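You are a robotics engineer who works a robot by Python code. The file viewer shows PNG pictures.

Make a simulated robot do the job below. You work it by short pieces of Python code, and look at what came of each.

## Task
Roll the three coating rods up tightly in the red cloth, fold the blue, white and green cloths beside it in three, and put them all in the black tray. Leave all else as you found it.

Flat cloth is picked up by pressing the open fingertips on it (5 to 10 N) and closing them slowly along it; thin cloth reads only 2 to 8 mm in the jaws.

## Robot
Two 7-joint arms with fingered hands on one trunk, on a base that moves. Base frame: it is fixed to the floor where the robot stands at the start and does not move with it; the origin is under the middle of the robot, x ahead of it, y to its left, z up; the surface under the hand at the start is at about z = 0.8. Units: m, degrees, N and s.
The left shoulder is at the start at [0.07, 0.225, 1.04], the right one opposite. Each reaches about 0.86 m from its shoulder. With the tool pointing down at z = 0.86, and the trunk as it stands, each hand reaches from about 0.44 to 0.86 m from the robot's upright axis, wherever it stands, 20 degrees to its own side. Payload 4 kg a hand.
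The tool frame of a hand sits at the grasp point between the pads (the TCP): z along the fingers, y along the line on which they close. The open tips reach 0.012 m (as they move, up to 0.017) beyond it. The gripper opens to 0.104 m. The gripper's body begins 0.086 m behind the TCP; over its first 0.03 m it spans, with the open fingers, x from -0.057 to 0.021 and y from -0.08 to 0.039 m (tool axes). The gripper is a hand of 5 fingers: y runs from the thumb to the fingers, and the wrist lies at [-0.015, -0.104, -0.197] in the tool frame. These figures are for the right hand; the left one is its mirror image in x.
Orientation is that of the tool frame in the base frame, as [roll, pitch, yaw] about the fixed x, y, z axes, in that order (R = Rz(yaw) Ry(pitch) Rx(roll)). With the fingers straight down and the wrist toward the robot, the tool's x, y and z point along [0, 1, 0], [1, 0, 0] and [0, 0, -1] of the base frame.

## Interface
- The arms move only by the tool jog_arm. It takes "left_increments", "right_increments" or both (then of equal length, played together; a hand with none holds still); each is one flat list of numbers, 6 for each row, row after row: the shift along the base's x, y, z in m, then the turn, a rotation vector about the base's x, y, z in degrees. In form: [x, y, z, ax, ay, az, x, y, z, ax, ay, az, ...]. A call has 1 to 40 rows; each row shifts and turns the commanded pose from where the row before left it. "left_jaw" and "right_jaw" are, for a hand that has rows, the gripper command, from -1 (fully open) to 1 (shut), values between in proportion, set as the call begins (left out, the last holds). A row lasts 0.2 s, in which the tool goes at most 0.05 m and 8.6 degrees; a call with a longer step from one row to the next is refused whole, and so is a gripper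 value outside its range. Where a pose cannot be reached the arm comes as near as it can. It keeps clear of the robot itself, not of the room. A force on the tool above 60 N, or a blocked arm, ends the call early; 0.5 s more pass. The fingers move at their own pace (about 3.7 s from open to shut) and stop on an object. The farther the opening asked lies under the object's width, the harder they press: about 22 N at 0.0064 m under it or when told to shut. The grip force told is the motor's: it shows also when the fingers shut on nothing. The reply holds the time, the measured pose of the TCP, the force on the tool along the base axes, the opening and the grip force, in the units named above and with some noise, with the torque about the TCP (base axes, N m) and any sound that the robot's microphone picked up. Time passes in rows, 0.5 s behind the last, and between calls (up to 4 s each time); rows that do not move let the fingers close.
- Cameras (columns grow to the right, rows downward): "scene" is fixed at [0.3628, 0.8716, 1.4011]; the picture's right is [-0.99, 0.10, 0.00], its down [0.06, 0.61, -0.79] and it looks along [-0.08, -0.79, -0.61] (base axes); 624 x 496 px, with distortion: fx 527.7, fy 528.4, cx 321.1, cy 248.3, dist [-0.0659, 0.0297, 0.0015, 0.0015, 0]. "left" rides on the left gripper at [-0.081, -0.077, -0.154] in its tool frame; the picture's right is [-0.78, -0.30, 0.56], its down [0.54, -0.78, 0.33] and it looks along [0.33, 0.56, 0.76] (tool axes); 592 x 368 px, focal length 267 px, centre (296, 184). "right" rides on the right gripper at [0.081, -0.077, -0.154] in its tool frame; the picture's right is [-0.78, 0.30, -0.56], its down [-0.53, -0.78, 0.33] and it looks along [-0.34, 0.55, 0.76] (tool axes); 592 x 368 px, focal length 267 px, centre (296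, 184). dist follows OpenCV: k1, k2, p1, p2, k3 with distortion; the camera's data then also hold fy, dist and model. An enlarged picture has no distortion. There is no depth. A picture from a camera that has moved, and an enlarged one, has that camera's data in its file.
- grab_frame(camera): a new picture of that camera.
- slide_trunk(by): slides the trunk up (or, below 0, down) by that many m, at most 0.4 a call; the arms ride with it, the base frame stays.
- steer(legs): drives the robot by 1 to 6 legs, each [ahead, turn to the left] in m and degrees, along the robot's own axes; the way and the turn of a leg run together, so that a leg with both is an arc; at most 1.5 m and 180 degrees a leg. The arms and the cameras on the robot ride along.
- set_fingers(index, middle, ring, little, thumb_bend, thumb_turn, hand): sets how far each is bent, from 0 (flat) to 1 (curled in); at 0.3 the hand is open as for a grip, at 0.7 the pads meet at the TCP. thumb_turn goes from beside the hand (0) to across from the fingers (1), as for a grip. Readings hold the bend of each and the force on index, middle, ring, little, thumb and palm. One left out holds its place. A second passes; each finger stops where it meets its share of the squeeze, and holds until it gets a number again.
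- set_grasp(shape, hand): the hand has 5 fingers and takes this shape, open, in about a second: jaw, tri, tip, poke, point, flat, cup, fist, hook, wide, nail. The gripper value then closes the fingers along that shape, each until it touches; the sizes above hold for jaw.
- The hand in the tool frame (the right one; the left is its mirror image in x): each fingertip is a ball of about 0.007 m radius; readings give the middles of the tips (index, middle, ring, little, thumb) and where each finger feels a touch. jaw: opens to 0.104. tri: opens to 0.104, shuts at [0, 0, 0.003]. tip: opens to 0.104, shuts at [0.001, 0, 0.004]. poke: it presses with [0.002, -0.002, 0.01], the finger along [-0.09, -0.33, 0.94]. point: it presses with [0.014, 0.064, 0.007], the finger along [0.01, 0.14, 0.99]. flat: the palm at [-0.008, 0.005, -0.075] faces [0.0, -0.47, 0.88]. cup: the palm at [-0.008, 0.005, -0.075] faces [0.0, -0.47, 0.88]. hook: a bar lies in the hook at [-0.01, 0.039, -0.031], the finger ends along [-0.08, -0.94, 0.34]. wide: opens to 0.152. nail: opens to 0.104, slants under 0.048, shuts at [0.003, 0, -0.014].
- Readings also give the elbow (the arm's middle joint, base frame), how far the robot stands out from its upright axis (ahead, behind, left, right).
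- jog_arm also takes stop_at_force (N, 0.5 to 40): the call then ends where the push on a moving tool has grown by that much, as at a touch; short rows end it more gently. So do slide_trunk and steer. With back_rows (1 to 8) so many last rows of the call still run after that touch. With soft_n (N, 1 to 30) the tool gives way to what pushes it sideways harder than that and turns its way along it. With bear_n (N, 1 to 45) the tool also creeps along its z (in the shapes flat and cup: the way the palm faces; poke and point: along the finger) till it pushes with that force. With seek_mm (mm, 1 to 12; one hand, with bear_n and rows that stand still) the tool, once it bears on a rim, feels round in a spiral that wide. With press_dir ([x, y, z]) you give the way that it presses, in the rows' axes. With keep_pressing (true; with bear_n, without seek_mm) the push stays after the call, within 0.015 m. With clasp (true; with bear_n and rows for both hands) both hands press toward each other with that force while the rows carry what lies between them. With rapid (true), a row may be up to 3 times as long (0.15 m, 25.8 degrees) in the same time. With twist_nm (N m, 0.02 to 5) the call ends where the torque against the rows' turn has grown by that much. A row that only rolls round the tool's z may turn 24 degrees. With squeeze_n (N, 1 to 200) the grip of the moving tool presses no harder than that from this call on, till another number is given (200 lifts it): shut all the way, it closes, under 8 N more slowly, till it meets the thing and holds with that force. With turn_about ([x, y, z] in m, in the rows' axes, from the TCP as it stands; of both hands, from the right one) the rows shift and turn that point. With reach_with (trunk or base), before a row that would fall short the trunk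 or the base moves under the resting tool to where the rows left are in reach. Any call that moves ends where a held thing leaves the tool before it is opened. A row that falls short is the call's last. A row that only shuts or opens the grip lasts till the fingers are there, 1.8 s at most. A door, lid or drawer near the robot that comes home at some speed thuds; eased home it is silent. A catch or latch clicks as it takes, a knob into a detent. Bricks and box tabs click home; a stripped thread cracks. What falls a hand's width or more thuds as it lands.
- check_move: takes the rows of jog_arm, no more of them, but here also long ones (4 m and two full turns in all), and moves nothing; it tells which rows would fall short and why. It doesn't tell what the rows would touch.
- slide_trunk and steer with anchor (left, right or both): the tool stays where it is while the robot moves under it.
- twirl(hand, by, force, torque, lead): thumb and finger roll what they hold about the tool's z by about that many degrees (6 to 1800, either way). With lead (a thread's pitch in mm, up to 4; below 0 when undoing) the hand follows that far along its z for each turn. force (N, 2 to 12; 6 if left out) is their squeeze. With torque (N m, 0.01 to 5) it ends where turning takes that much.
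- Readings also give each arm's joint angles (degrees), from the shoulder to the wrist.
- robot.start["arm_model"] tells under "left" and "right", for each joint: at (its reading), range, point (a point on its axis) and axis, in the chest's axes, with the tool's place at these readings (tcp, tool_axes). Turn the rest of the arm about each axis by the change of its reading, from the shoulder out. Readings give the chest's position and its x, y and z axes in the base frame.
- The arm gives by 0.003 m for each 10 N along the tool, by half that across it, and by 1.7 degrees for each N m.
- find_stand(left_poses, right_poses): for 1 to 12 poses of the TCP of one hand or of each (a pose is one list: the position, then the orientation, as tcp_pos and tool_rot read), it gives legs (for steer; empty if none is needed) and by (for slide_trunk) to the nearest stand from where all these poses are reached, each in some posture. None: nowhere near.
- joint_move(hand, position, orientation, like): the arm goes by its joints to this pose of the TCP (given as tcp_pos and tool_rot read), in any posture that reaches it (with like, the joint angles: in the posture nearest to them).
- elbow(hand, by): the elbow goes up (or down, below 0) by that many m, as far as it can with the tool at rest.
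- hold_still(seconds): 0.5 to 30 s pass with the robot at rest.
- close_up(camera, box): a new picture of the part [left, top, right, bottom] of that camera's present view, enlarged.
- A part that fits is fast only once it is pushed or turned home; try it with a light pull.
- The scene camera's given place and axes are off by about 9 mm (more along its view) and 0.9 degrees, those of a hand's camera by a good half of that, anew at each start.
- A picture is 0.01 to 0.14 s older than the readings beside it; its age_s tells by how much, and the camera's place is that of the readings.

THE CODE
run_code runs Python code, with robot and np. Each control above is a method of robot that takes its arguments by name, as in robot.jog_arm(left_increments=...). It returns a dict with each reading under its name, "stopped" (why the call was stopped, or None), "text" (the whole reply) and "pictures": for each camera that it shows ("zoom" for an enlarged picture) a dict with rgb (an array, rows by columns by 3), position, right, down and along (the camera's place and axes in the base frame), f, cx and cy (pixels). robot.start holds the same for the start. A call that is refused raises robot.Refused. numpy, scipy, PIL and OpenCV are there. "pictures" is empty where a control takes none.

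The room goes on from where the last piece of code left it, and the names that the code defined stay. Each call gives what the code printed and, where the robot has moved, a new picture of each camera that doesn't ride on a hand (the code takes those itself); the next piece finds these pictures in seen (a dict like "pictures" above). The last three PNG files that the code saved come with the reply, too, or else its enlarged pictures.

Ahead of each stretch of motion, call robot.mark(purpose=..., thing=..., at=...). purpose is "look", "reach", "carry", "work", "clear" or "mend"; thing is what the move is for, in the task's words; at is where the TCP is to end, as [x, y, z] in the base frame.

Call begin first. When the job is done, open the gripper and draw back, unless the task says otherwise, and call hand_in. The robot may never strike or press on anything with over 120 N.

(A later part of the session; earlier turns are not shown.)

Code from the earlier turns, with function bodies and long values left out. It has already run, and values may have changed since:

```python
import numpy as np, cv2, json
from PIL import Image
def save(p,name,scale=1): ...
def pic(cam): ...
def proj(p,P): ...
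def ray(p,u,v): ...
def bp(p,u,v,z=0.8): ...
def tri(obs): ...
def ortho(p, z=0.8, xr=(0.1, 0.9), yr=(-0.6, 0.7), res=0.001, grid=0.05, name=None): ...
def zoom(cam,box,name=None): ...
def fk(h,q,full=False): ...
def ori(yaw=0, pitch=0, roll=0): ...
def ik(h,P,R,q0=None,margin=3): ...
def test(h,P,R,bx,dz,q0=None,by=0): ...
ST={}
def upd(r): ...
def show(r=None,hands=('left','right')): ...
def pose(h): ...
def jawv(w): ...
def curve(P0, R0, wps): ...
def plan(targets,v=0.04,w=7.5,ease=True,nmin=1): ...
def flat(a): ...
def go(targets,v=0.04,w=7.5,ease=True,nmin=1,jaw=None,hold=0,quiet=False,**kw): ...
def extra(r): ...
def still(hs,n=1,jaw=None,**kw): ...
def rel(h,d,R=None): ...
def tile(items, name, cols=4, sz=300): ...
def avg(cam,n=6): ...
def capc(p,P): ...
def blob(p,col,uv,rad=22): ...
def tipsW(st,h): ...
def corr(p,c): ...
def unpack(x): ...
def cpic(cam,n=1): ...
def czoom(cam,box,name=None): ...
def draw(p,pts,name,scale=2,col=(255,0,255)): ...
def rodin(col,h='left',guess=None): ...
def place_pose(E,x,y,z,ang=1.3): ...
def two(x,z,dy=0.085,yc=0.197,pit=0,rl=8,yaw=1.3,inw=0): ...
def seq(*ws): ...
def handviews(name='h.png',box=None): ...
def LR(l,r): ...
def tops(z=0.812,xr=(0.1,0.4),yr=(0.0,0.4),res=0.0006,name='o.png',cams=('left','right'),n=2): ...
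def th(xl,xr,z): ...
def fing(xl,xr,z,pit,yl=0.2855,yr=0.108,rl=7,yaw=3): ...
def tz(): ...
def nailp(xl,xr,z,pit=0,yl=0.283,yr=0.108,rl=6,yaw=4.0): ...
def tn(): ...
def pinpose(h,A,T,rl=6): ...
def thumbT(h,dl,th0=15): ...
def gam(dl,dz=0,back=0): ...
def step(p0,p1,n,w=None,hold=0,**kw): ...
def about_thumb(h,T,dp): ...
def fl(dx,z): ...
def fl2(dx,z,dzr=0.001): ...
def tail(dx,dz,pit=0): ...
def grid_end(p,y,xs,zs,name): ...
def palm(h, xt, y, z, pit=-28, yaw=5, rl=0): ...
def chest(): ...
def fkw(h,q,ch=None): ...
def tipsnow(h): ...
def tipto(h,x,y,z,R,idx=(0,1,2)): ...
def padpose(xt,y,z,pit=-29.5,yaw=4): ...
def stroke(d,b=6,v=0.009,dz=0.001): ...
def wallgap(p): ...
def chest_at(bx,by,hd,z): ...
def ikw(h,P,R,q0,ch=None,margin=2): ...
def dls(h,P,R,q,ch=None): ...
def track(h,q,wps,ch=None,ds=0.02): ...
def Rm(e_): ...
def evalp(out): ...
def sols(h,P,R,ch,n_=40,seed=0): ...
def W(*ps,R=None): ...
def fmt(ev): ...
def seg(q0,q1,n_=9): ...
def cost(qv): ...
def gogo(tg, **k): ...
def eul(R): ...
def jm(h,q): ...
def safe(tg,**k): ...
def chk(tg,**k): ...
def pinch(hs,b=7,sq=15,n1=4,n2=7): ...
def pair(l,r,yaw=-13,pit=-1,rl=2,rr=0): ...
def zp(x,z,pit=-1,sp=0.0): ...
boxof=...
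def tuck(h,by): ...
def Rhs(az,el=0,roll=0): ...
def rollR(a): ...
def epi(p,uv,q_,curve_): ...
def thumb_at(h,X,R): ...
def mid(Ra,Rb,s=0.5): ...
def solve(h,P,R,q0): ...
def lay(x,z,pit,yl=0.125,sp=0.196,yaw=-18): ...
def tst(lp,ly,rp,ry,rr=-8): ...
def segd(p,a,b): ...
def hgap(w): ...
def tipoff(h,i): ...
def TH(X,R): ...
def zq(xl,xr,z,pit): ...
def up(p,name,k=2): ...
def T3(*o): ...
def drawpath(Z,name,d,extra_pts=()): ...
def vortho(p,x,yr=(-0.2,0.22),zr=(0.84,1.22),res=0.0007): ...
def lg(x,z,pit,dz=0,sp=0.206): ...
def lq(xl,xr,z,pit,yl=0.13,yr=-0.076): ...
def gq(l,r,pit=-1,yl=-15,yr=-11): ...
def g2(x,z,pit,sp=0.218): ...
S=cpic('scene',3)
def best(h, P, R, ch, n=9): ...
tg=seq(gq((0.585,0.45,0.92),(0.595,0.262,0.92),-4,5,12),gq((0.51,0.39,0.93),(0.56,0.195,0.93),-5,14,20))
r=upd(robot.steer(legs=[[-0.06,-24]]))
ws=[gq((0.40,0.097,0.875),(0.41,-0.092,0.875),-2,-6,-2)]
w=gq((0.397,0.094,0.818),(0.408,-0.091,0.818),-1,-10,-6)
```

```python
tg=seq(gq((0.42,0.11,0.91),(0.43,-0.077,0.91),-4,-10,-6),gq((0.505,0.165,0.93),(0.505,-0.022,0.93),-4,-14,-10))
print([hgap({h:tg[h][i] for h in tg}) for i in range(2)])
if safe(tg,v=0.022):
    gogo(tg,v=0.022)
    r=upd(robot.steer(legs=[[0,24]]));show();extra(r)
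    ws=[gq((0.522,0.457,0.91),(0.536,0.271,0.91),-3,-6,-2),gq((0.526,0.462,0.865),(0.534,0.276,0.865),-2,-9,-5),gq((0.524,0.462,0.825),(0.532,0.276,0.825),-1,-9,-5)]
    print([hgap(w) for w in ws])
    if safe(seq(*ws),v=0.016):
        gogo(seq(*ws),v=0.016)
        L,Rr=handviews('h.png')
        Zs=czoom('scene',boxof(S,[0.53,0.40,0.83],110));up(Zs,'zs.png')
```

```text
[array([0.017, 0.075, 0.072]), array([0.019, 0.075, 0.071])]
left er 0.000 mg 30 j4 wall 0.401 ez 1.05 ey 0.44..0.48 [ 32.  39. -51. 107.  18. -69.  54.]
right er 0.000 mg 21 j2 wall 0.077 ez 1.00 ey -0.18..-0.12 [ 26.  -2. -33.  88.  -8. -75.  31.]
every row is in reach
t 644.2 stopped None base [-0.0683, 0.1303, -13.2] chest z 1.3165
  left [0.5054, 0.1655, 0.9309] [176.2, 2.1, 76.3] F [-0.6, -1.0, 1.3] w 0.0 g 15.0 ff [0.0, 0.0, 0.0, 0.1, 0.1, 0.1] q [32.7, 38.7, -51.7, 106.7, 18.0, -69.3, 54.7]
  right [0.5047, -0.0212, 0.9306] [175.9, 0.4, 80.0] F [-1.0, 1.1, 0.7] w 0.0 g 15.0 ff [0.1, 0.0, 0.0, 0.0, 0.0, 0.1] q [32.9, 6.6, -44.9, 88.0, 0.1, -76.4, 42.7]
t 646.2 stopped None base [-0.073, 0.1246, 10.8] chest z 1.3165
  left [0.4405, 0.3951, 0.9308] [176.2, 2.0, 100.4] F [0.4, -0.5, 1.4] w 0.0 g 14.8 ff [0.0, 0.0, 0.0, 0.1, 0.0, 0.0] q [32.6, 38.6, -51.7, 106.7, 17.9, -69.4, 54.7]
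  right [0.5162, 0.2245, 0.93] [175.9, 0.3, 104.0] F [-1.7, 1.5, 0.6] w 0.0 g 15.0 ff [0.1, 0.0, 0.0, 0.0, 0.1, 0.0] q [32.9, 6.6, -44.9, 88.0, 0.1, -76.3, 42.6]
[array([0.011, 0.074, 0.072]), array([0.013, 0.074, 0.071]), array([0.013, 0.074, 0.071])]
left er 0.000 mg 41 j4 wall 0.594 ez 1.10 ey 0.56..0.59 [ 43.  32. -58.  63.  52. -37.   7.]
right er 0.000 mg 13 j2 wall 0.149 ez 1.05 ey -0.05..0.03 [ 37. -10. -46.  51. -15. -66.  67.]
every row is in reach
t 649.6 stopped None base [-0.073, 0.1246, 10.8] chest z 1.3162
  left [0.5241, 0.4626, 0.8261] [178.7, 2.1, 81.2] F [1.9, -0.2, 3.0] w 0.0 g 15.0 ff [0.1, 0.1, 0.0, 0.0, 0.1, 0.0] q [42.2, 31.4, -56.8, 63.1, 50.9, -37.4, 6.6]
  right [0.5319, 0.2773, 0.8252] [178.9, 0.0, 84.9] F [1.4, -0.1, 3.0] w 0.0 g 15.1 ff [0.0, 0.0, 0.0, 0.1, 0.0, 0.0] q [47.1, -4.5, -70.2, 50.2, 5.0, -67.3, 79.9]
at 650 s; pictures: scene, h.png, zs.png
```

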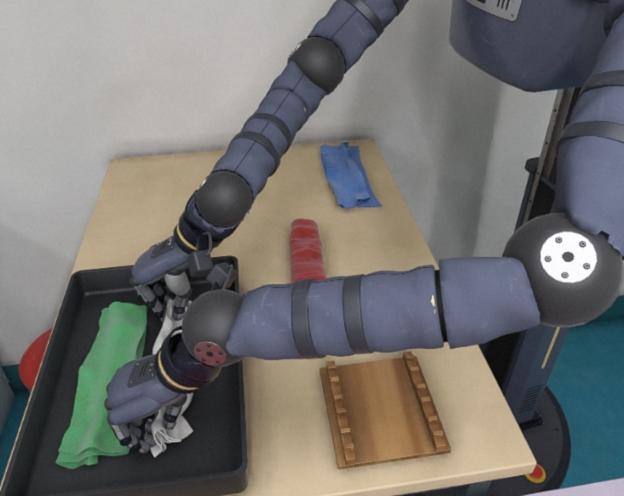

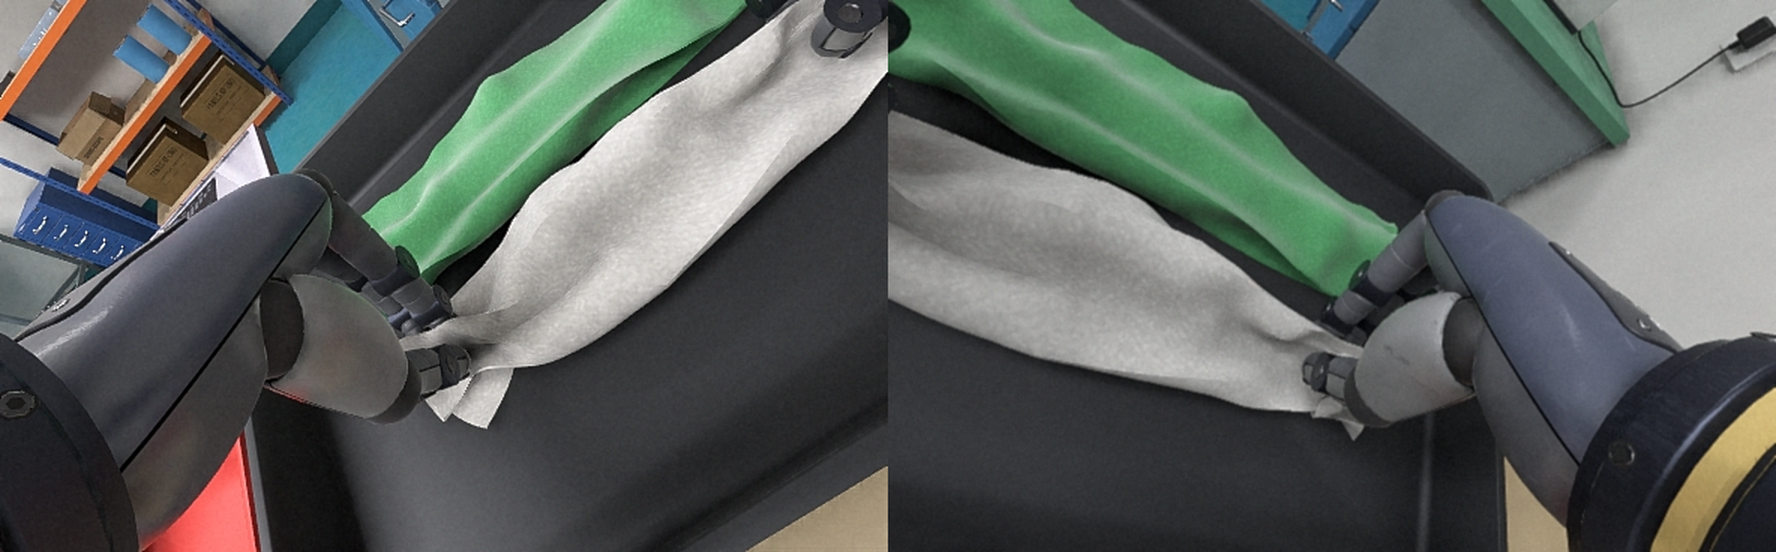

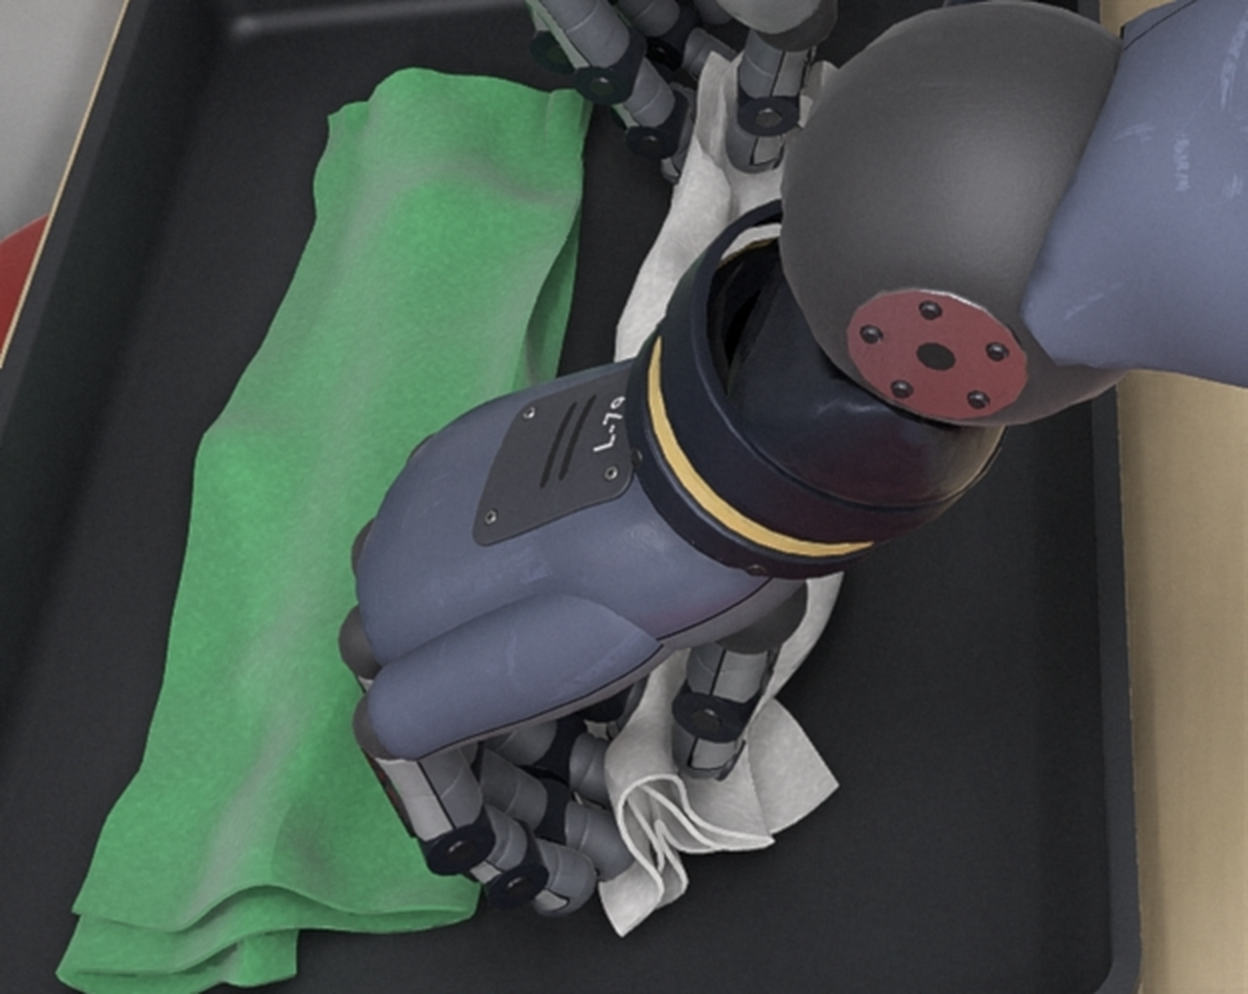

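```python
robot.mark(purpose='clear',thing='white cloth (spread and let go)',at=[0.52,0.46,0.88])
gogo(seq(gq((0.527,0.462,0.819),(0.535,0.276,0.8185),1,-9,-5)),v=0.004)
still(['left','right'],3,bear_n=6,press_dir=[0,0,-1])
j=jawv(0.052)
still(['left','right'],8,jaw={'left':j,'right':j},bear_n=6,press_dir=[0,0,-1])
handviews('h0.png')
gogo(seq(gq((0.524,0.462,0.875),(0.532,0.276,0.875),-2,-9,-5)),v=0.014)
L,Rr=handviews('h.png')
b=ortho(L,0.815,(0.42,0.68),(0.19,0.55),0.0005)
c=ortho(Rr,0.815,(0.42,0.68),(0.19,0.55),0.0005)
Image.fromarray(np.hstack([b,c])).save('o1.png')
```

```text
t 650.4 stopped None base [-0.073, 0.1246, 10.8] chest z 1.3167
  left [0.5267, 0.4615, 0.8217] [-179.1, 2.1, 80.8] F [0.3, -2.0, 5.8] w 0.0 g 15.0 ff [0.1, 0.1, 0.1, 0.0, 0.0, 0.0] q [43.9, 29.4, -57.6, 59.2, 53.2, -38.9, 3.8]
  right [0.5339, 0.2762, 0.8206] [-179.2, -0.2, 85.0] F [0.0, 0.8, 4.8] w 0.0 g 15.0 ff [0.1, 0.1, 0.0, 0.1, 0.0, 0.0] q [49.2, -4.7, -73.1, 47.3, 10.2, -65.2, 79.8]
t 651.1 stopped None base [-0.073, 0.1246, 10.8] chest z 1.3165
  left [0.5268, 0.4616, 0.8217] [-178.7, 1.7, 80.8] F [0.3, -2.3, 4.8] w 0.0 g 15.3 ff [0.1, 0.0, 0.1, 0.0, 0.0, 0.1] q [44.1, 29.2, -57.7, 59.2, 52.6, -39.5, 4.2]
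  right [0.5342, 0.2761, 0.8203] [-179.1, -0.2, 85.0] F [-0.5, 1.2, 5.7] w 0.0 g 14.6 ff [0.2, 0.0, 0.0, 0.0, 0.1, 0.1] q [49.2, -4.7, -73.0, 47.2, 10.3, -65.1, 79.8]
t 654.5 stopped None base [-0.073, 0.1246, 10.8] chest z 1.3165
  left [0.5275, 0.4618, 0.8191] [-179.3, 1.6, 80.8] F [1.3, -0.1, 5.7] w 0.0391 g 1.1 ff [0.0, 0.1, 0.1, 0.0, 0.0, 0.0] q [43.8, 29.1, -57.7, 58.8, 52.4, -38.4, 4.0]
  right [0.5335, 0.276, 0.8191] [-178.8, -0.2, 85.0] F [-0.7, -0.5, 6.3] w 0.0515 g 0.1 ff [0.0, 0.0, 0.1, 0.0, 0.0, 0.1] q [49.1, -4.9, -72.8, 46.8, 10.5, -64.9, 79.5]
t 656.5 stopped None base [-0.073, 0.1246, 10.8] chest z 1.3166
  left [0.5231, 0.4623, 0.8709] [178.6, 2.1, 80.7] F [0.0, -0.3, 0.1] w 0.0508 g 0.1 ff [0.0, 0.1, 0.1, 0.1, 0.0, 0.0] q [43.5, 35.0, -55.5, 71.3, 50.0, -43.3, 10.1]
  right [0.5339, 0.2753, 0.8727] [178.0, 0.4, 84.9] F [-0.5, 0.3, -0.5] w 0.0518 g 0.0 ff [0.0, 0.0, 0.0, 0.0, 0.1, 0.0] q [52.5, -0.3, -75.7, 60.1, 11.6, -74.6, 82.3]
at 657 s; pictures: scene, h0.png, h.png, o1.png
```

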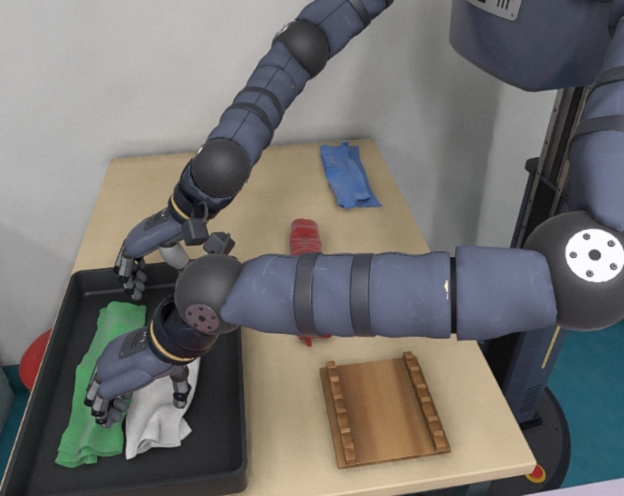

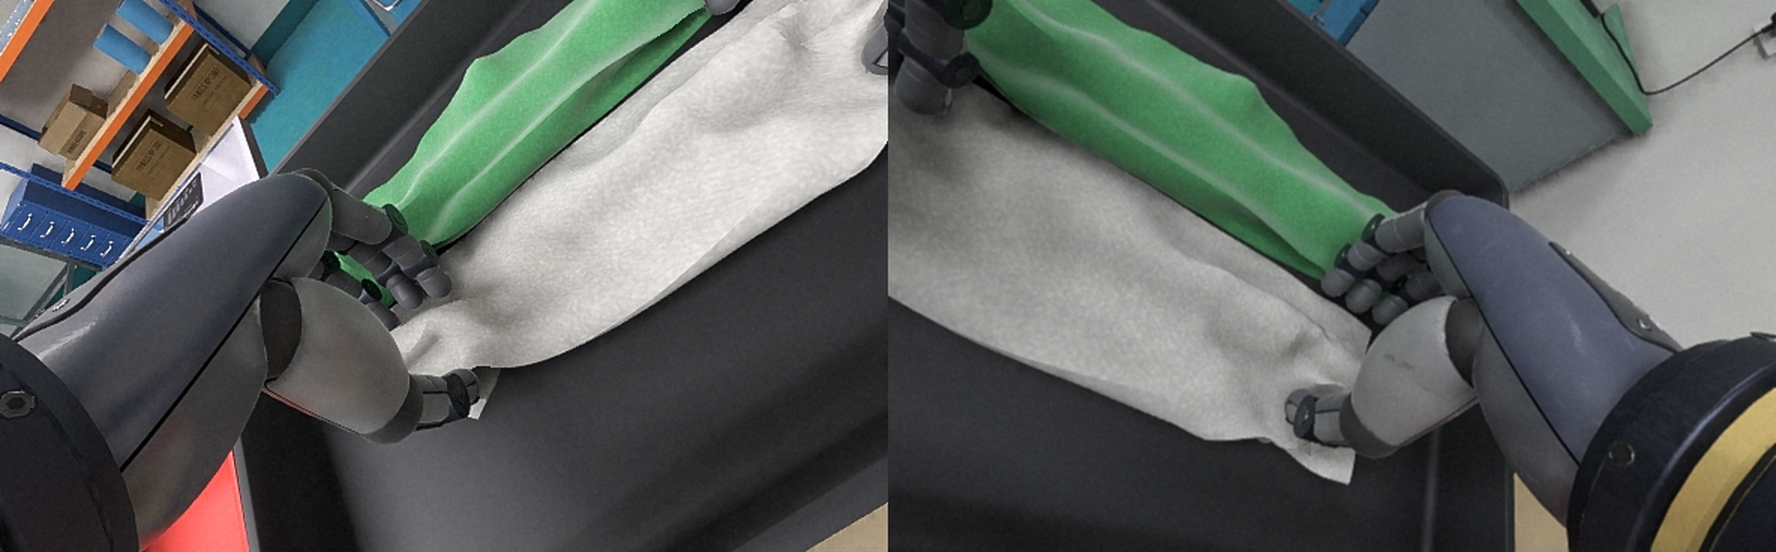

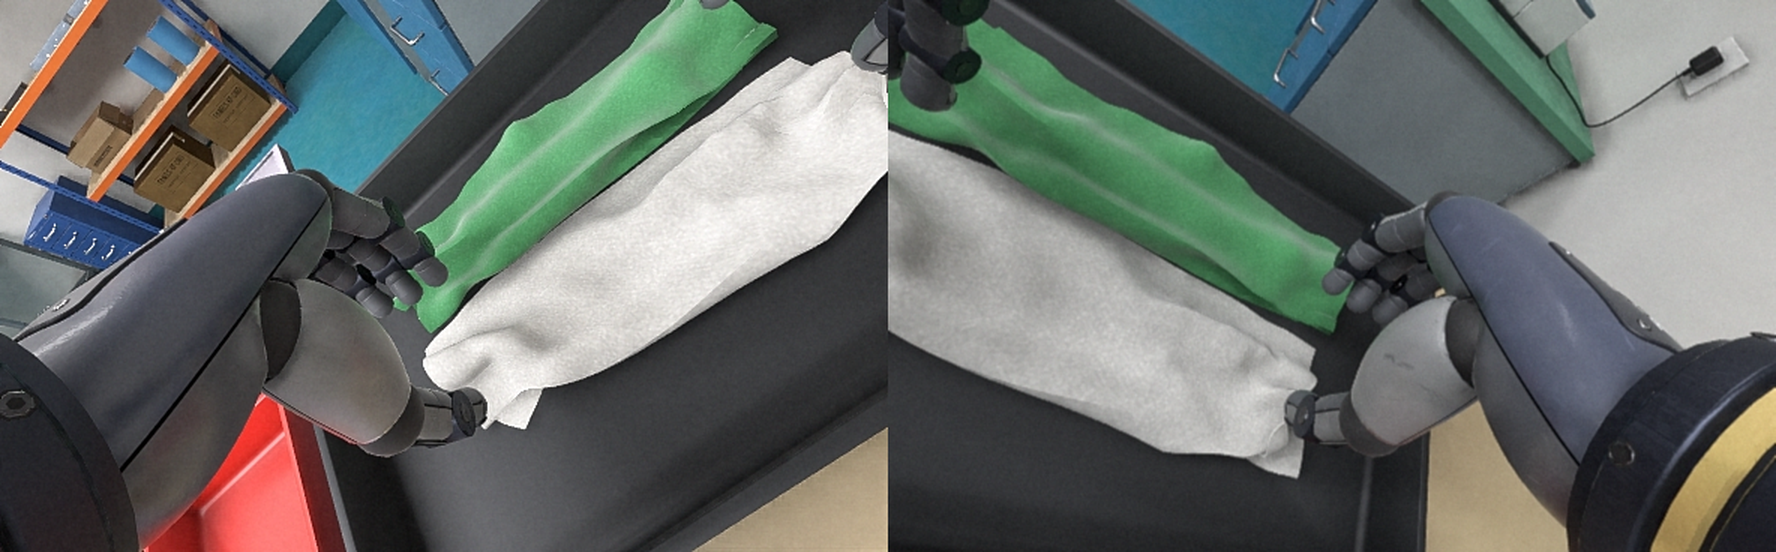

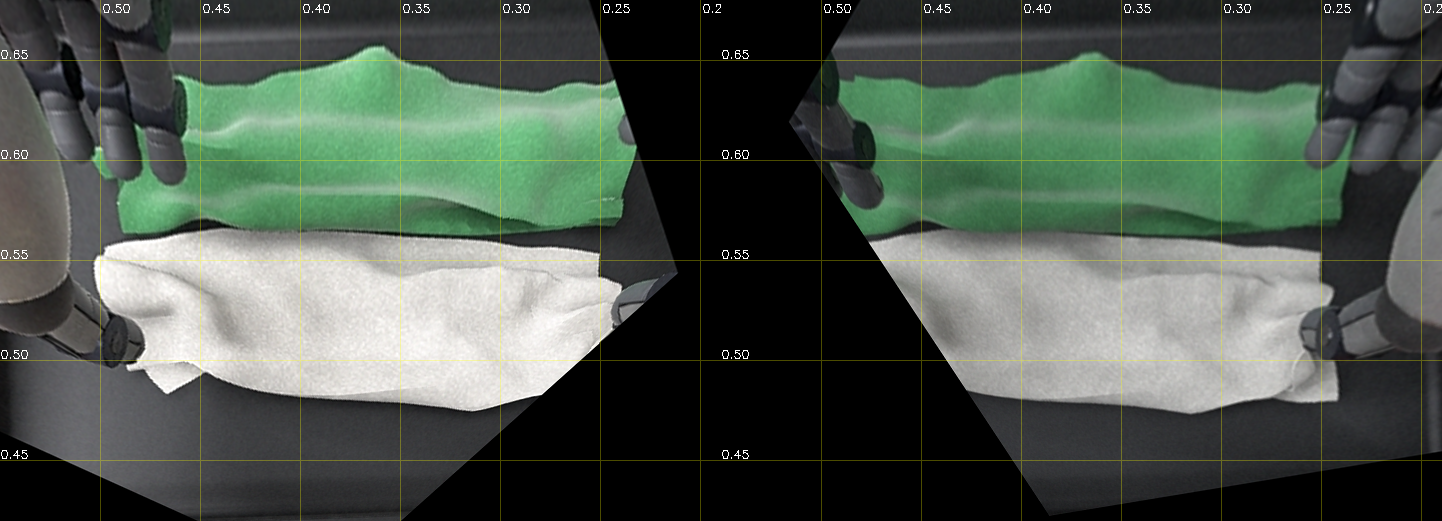

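```python
robot.mark(purpose='work',thing='white cloth (smooth its ends)',at=[0.527,0.467,0.819])
j=jawv(0.029)
w0=gq((0.528,0.467,0.85),(0.519,0.275,0.85),-1,-9,-9);w1=gq((0.528,0.467,0.819),(0.519,0.275,0.8185),-1,-9,-9);print(hgap(w1))
if safe(seq(w0,w1),v=0.008):
    gogo(seq(w0),v=0.005,jaw={'left':j,'right':j})
    gogo(seq(w1),v=0.008)
    still(['left','right'],3,bear_n=5,press_dir=[0,0,-1])
    handviews('h0.png')
    n=6
    r=upd(robot.jog_arm(left_increments=[-0.007/n,0,0,0,0,0]*n+[0]*12,right_increments=[0]*(6*(n+2)),left_jaw=jawv(0.058),right_jaw=jawv(0.05),bear_n=5,press_dir=[0,0,-1]));show();extra(r)
    gogo(seq(gq((0.518,0.465,0.885),(0.52,0.275,0.885),-2,-9,-9)),v=0.014)
    L,Rr=handviews('h.png')
    b=ortho(L,0.815,(0.42,0.68),(0.19,0.55),0.0005)
    c=ortho(Rr,0.815,(0.42,0.68),(0.19,0.55),0.0005)
    Image.fromarray(np.hstack([b,c])).save('o1.png')
```

```text
[0.009 0.074 0.073]
left er 0.000 mg 53 j2 wall 0.595 ez 1.11 ey 0.55..0.57 [ 43.  30. -57.  60.  53. -37.   4.]
right er 0.000 mg 19 j2 wall 0.150 ez 1.10 ey -0.01..0.01 [ 49.  -4. -77.  51.   9. -70.  88.]
every row is in reach
t 658.5 stopped None base [-0.073, 0.1246, 10.8] chest z 1.3166
  left [0.5281, 0.4669, 0.8495] [179.1, 2.2, 81.3] F [0.3, -0.1, 0.5] w 0.029 g 0.1 ff [0.0, 0.0, 0.0, 0.0, 0.1, 0.0] q [43.5, 32.6, -55.8, 65.6, 51.3, -40.9, 7.2]
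  right [0.5182, 0.2749, 0.8489] [178.9, 0.1, 81.3] F [0.4, 0.2, 1.4] w 0.0275 g 0.1 ff [0.1, 0.0, 0.0, 0.0, 0.0, 0.0] q [49.8, -1.8, -75.8, 58.1, 9.6, -75.2, 86.3]
t 660.0 stopped None base [-0.073, 0.1246, 10.8] chest z 1.3173
  left [0.5277, 0.4665, 0.8205] [179.0, 2.2, 81.3] F [1.2, 0.2, 2.4] w 0.0292 g 0.0 ff [0.1, 0.0, 0.0, 0.1, 0.0, 0.1] q [42.6, 30.0, -56.4, 59.7, 52.6, -36.7, 3.8]
  right [0.5186, 0.2754, 0.821] [178.9, -0.4, 80.9] F [0.3, -0.4, 4.3] w 0.0274 g 0.0 ff [0.1, 0.1, 0.0, 0.1, 0.0, 0.0] q [52.8, -3.2, -85.7, 51.6, 15.8, -69.1, 92.7]
t 661.3 stopped None base [-0.073, 0.1246, 10.8] chest z 1.3172
  left [0.5277, 0.4663, 0.8205] [179.1, 2.2, 81.3] F [0.5, 0.2, 5.4] w 0.0263 g 0.1 ff [0.2, 0.1, 0.0, 0.1, 0.1, 0.1] q [42.6, 30.0, -56.4, 59.7, 52.6, -36.8, 3.8]
  right [0.5191, 0.2754, 0.8206] [179.0, -0.5, 80.9] F [0.5, -0.7, 4.1] w 0.0293 g 0.0 ff [0.0, 0.1, 0.0, 0.0, 0.0, 0.1] q [52.8, -3.3, -85.6, 51.3, 15.9, -68.9, 92.6]
t 663.4 stopped None base [-0.073, 0.1246, 10.8] chest z 1.3173
  left [0.5209, 0.4667, 0.8189] [178.8, 2.1, 81.3] F [1.2, 0.4, 5.6] w 0.0337 g 0.8 ff [0.0, 0.0, 0.1, 0.1, 0.1, 0.1] q [41.5, 31.0, -56.2, 61.6, 51.6, -36.5, 4.9]
  right [0.5186, 0.2761, 0.8207] [179.1, -0.5, 80.9] F [-1.4, -0.5, 5.3] w 0.05 g 0.0 ff [0.0, 0.0, 0.0, 0.0, 0.0, 0.1] q [52.8, -3.4, -85.5, 51.2, 16.1, -68.8, 92.5]
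t 665.1 stopped None base [-0.073, 0.1246, 10.8] chest z 1.3172
  left [0.518, 0.4658, 0.8821] [178.4, 2.1, 80.7] F [0.5, 1.7, -0.5] w 0.0574 g 0.1 ff [0.0, 0.0, 0.0, 0.1, 0.1, 0.0] q [42.8, 36.5, -54.1, 74.2, 49.6, -44.8, 10.7]
  right [0.5206, 0.2739, 0.8821] [178.0, 0.0, 80.9] F [0.0, 1.1, -1.2] w 0.0499 g 0.1 ff [0.0, 0.0, 0.0, 0.1, 0.0, 0.0] q [56.1, 0.8, -82.6, 63.9, 16.9, -79.0, 90.7]
at 665 s; pictures: scene, h0.png, h.png, o1.png
```

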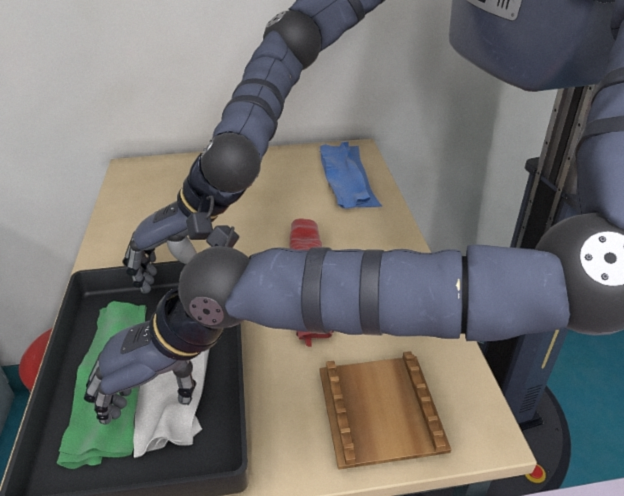

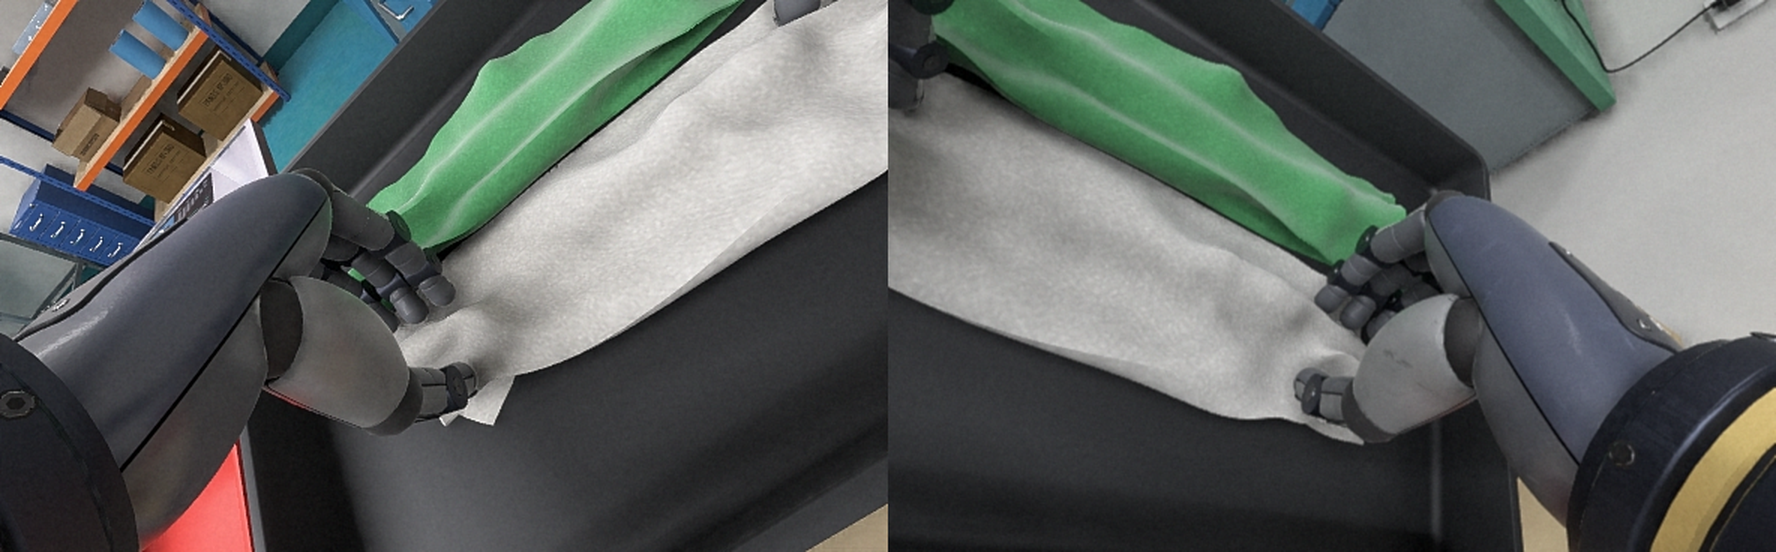

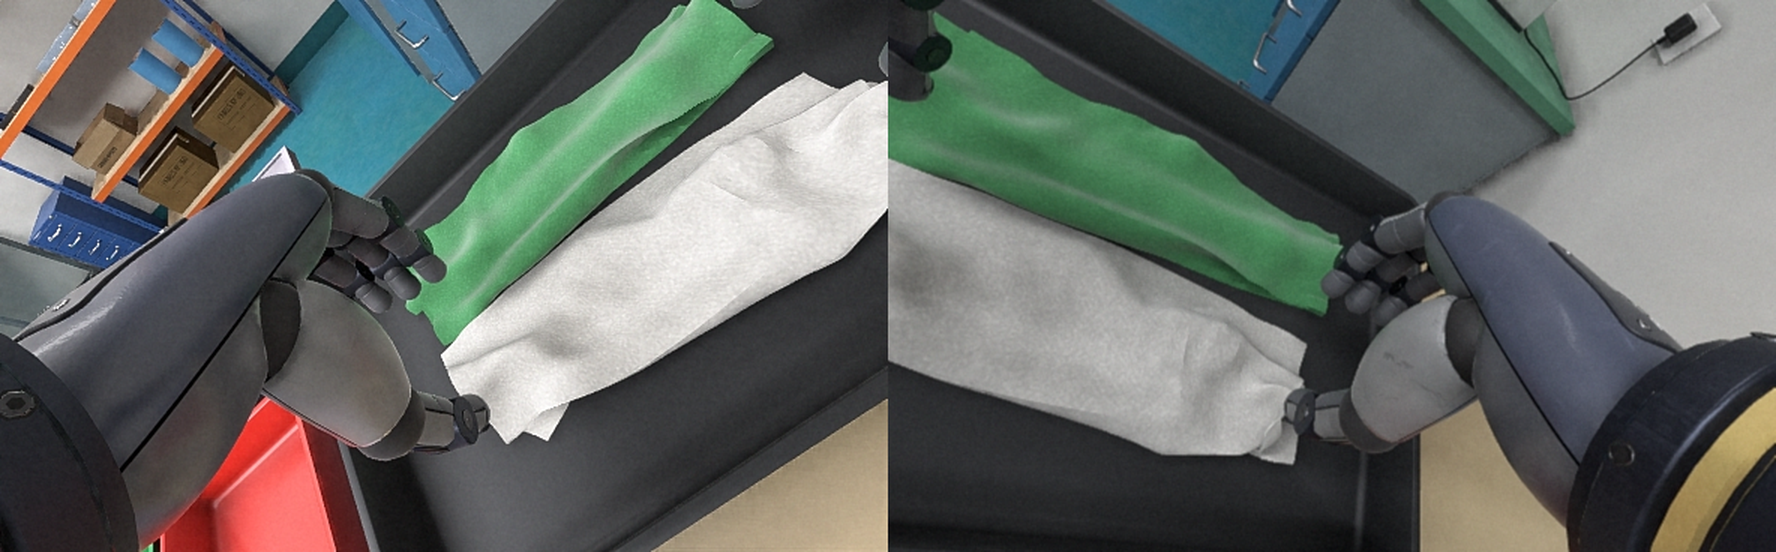

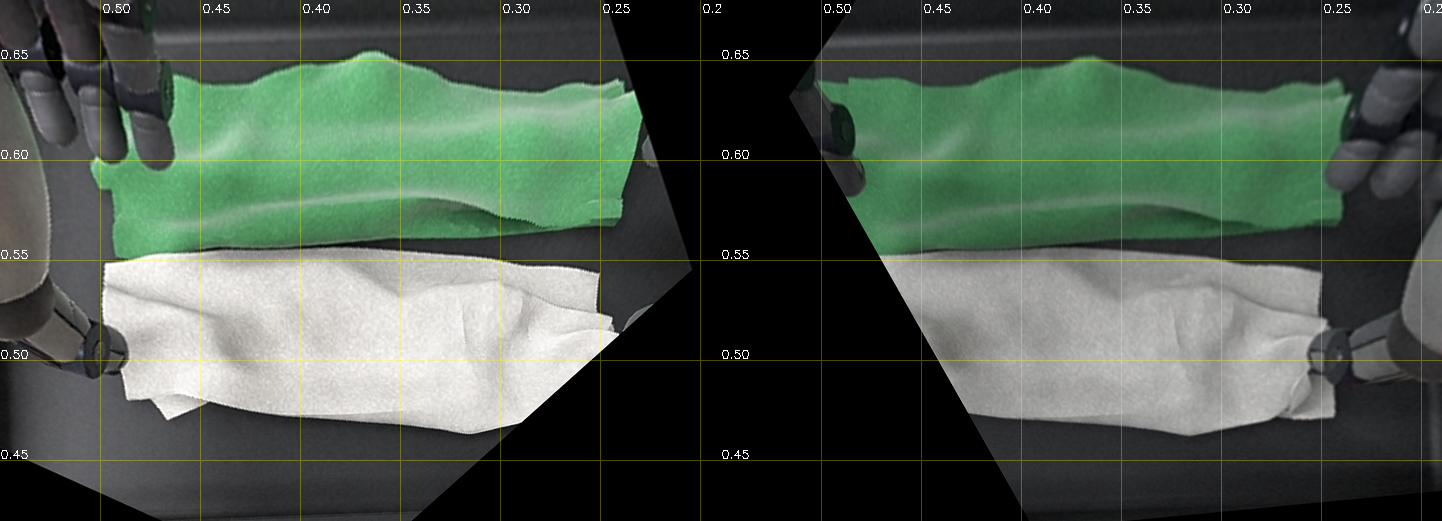

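```python
Zr=czoom('right',boxof(Rr,[0.51,0.285,0.815],75));up(Zr,'zr.png')
Zl=czoom('left',boxof(L,[0.51,0.30,0.815],80));up(Zl,'zl.png')
Zs=czoom('scene',boxof(S,[0.53,0.46,0.82],75));up(Zs,'zs.png')
```

```text
at 665 s; pictures: zr.png, zl.png, zs.png
```

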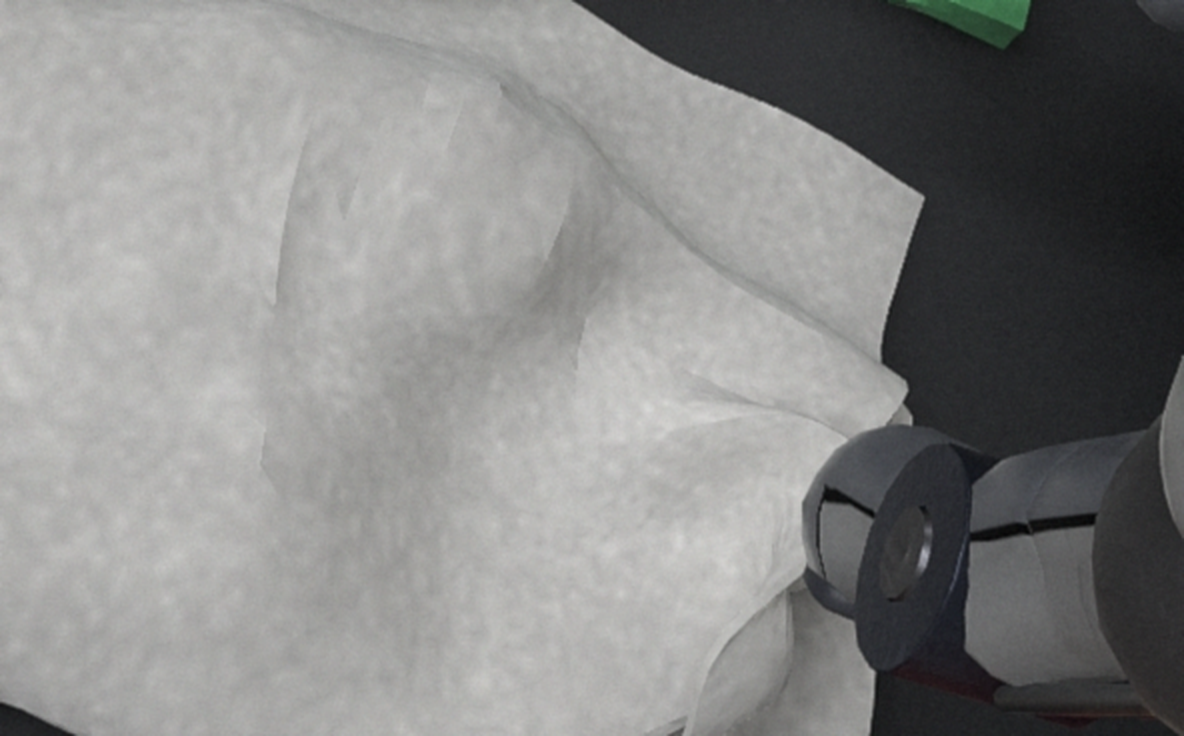

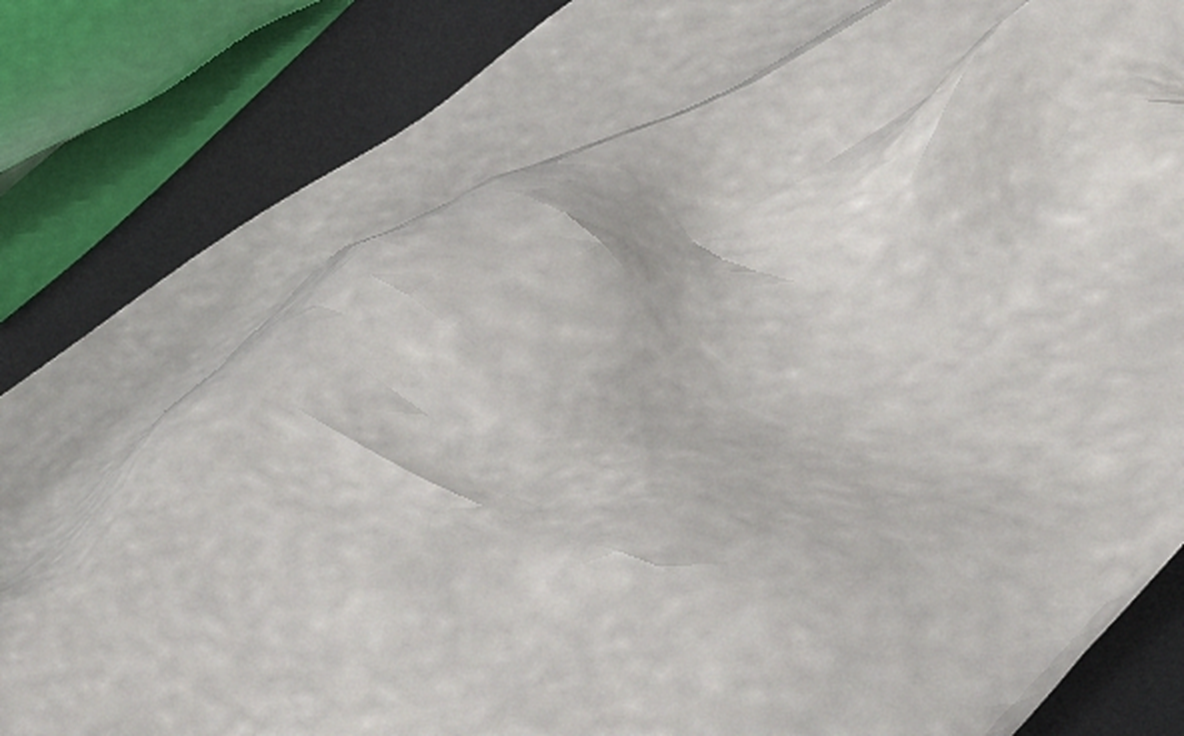

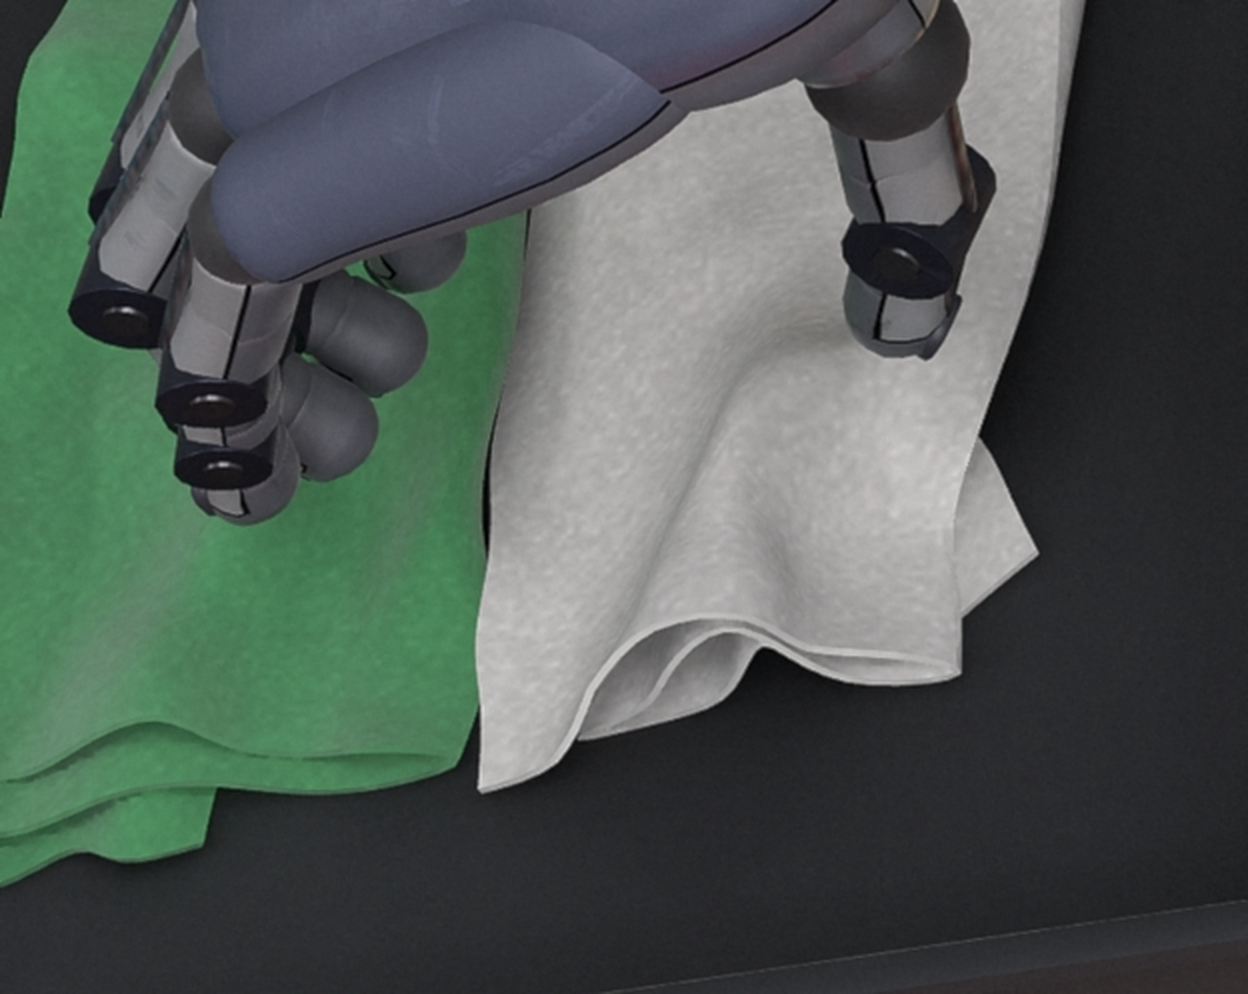

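```python
S=cpic('scene',2);Zs=czoom('scene',boxof(S,[0.19,-0.14,0.81],52));up(Zs,'zs.png')
ortho(Zs,0.81,(0.10,0.30),(-0.32,0.04),0.0004,name='o1.png')
for bx,by,hd,cz in [(-0.205,0.157,-14,1.317),(-0.205,0.157,-14,1.367),(-0.24,0.166,-14,1.317),(-0.19,0.165,-20,1.317),(-0.22,0.175,-20,1.317)]:
    ch=chest_at(bx,by,hd,cz);print(bx,by,hd,cz)
    for n,h,P,yw in [('bR','right',(0.197,-0.232,0.815),-8),('bL','left',(0.19,-0.043,0.815),-10)]:
        print('  ',n,best(h,P,ori(yw,-1,0),ch))
```

```text
-0.205 0.157 -14 1.317
   bR (44, 4, 0.045, [-3.0, 28.0, -11.0, 100.0, 20.0, -54.0, 10.0], [-0.22, -0.22, 1.02])
   bL (20, 2, 0.556, [20.0, -3.0, -67.0, 83.0, -18.0, -81.0, 72.0], [0.03, 0.3, 1.01])
-0.205 0.157 -14 1.367
   bR (49, 2, 0.055, [-3.0, 26.0, -13.0, 91.0, 19.0, -45.0, 9.0], [-0.22, -0.21, 1.07])
   bL (20, 2, 0.552, [22.0, -3.0, -71.0, 73.0, -18.0, -74.0, 79.0], [0.04, 0.29, 1.06])
-0.24 0.166 -14 1.317
   bR (50, 4, 0.047, [4.0, 27.0, -14.0, 94.0, 21.0, -53.0, 10.0], [-0.22, -0.22, 1.02])
   bL (20, 2, 0.556, [28.0, -3.0, -69.0, 77.0, -12.0, -79.0, 75.0], [0.03, 0.3, 1.03])
-0.19 0.165 -20 1.317
   bR (46, 4, 0.058, [1.0, 26.0, -16.0, 98.0, 21.0, -54.0, 7.0], [-0.22, -0.21, 1.02])
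   bL (20, 2, 0.553, [12.0, -3.0, -57.0, 87.0, -27.0, -81.0, 68.0], [0.02, 0.29, 1.0])
-0.22 0.175 -20 1.317
   bR (49, 2, 0.059, [7.0, 26.0, -18.0, 92.0, 22.0, -53.0, 7.0], [-0.22, -0.21, 1.02])
   bL (21, 2, 0.554, [18.0, -2.0, -58.0, 83.0, -22.0, -80.0, 70.0], [0.02, 0.29, 1.01])
at 665 s; pictures: zs.png, o1.png
```

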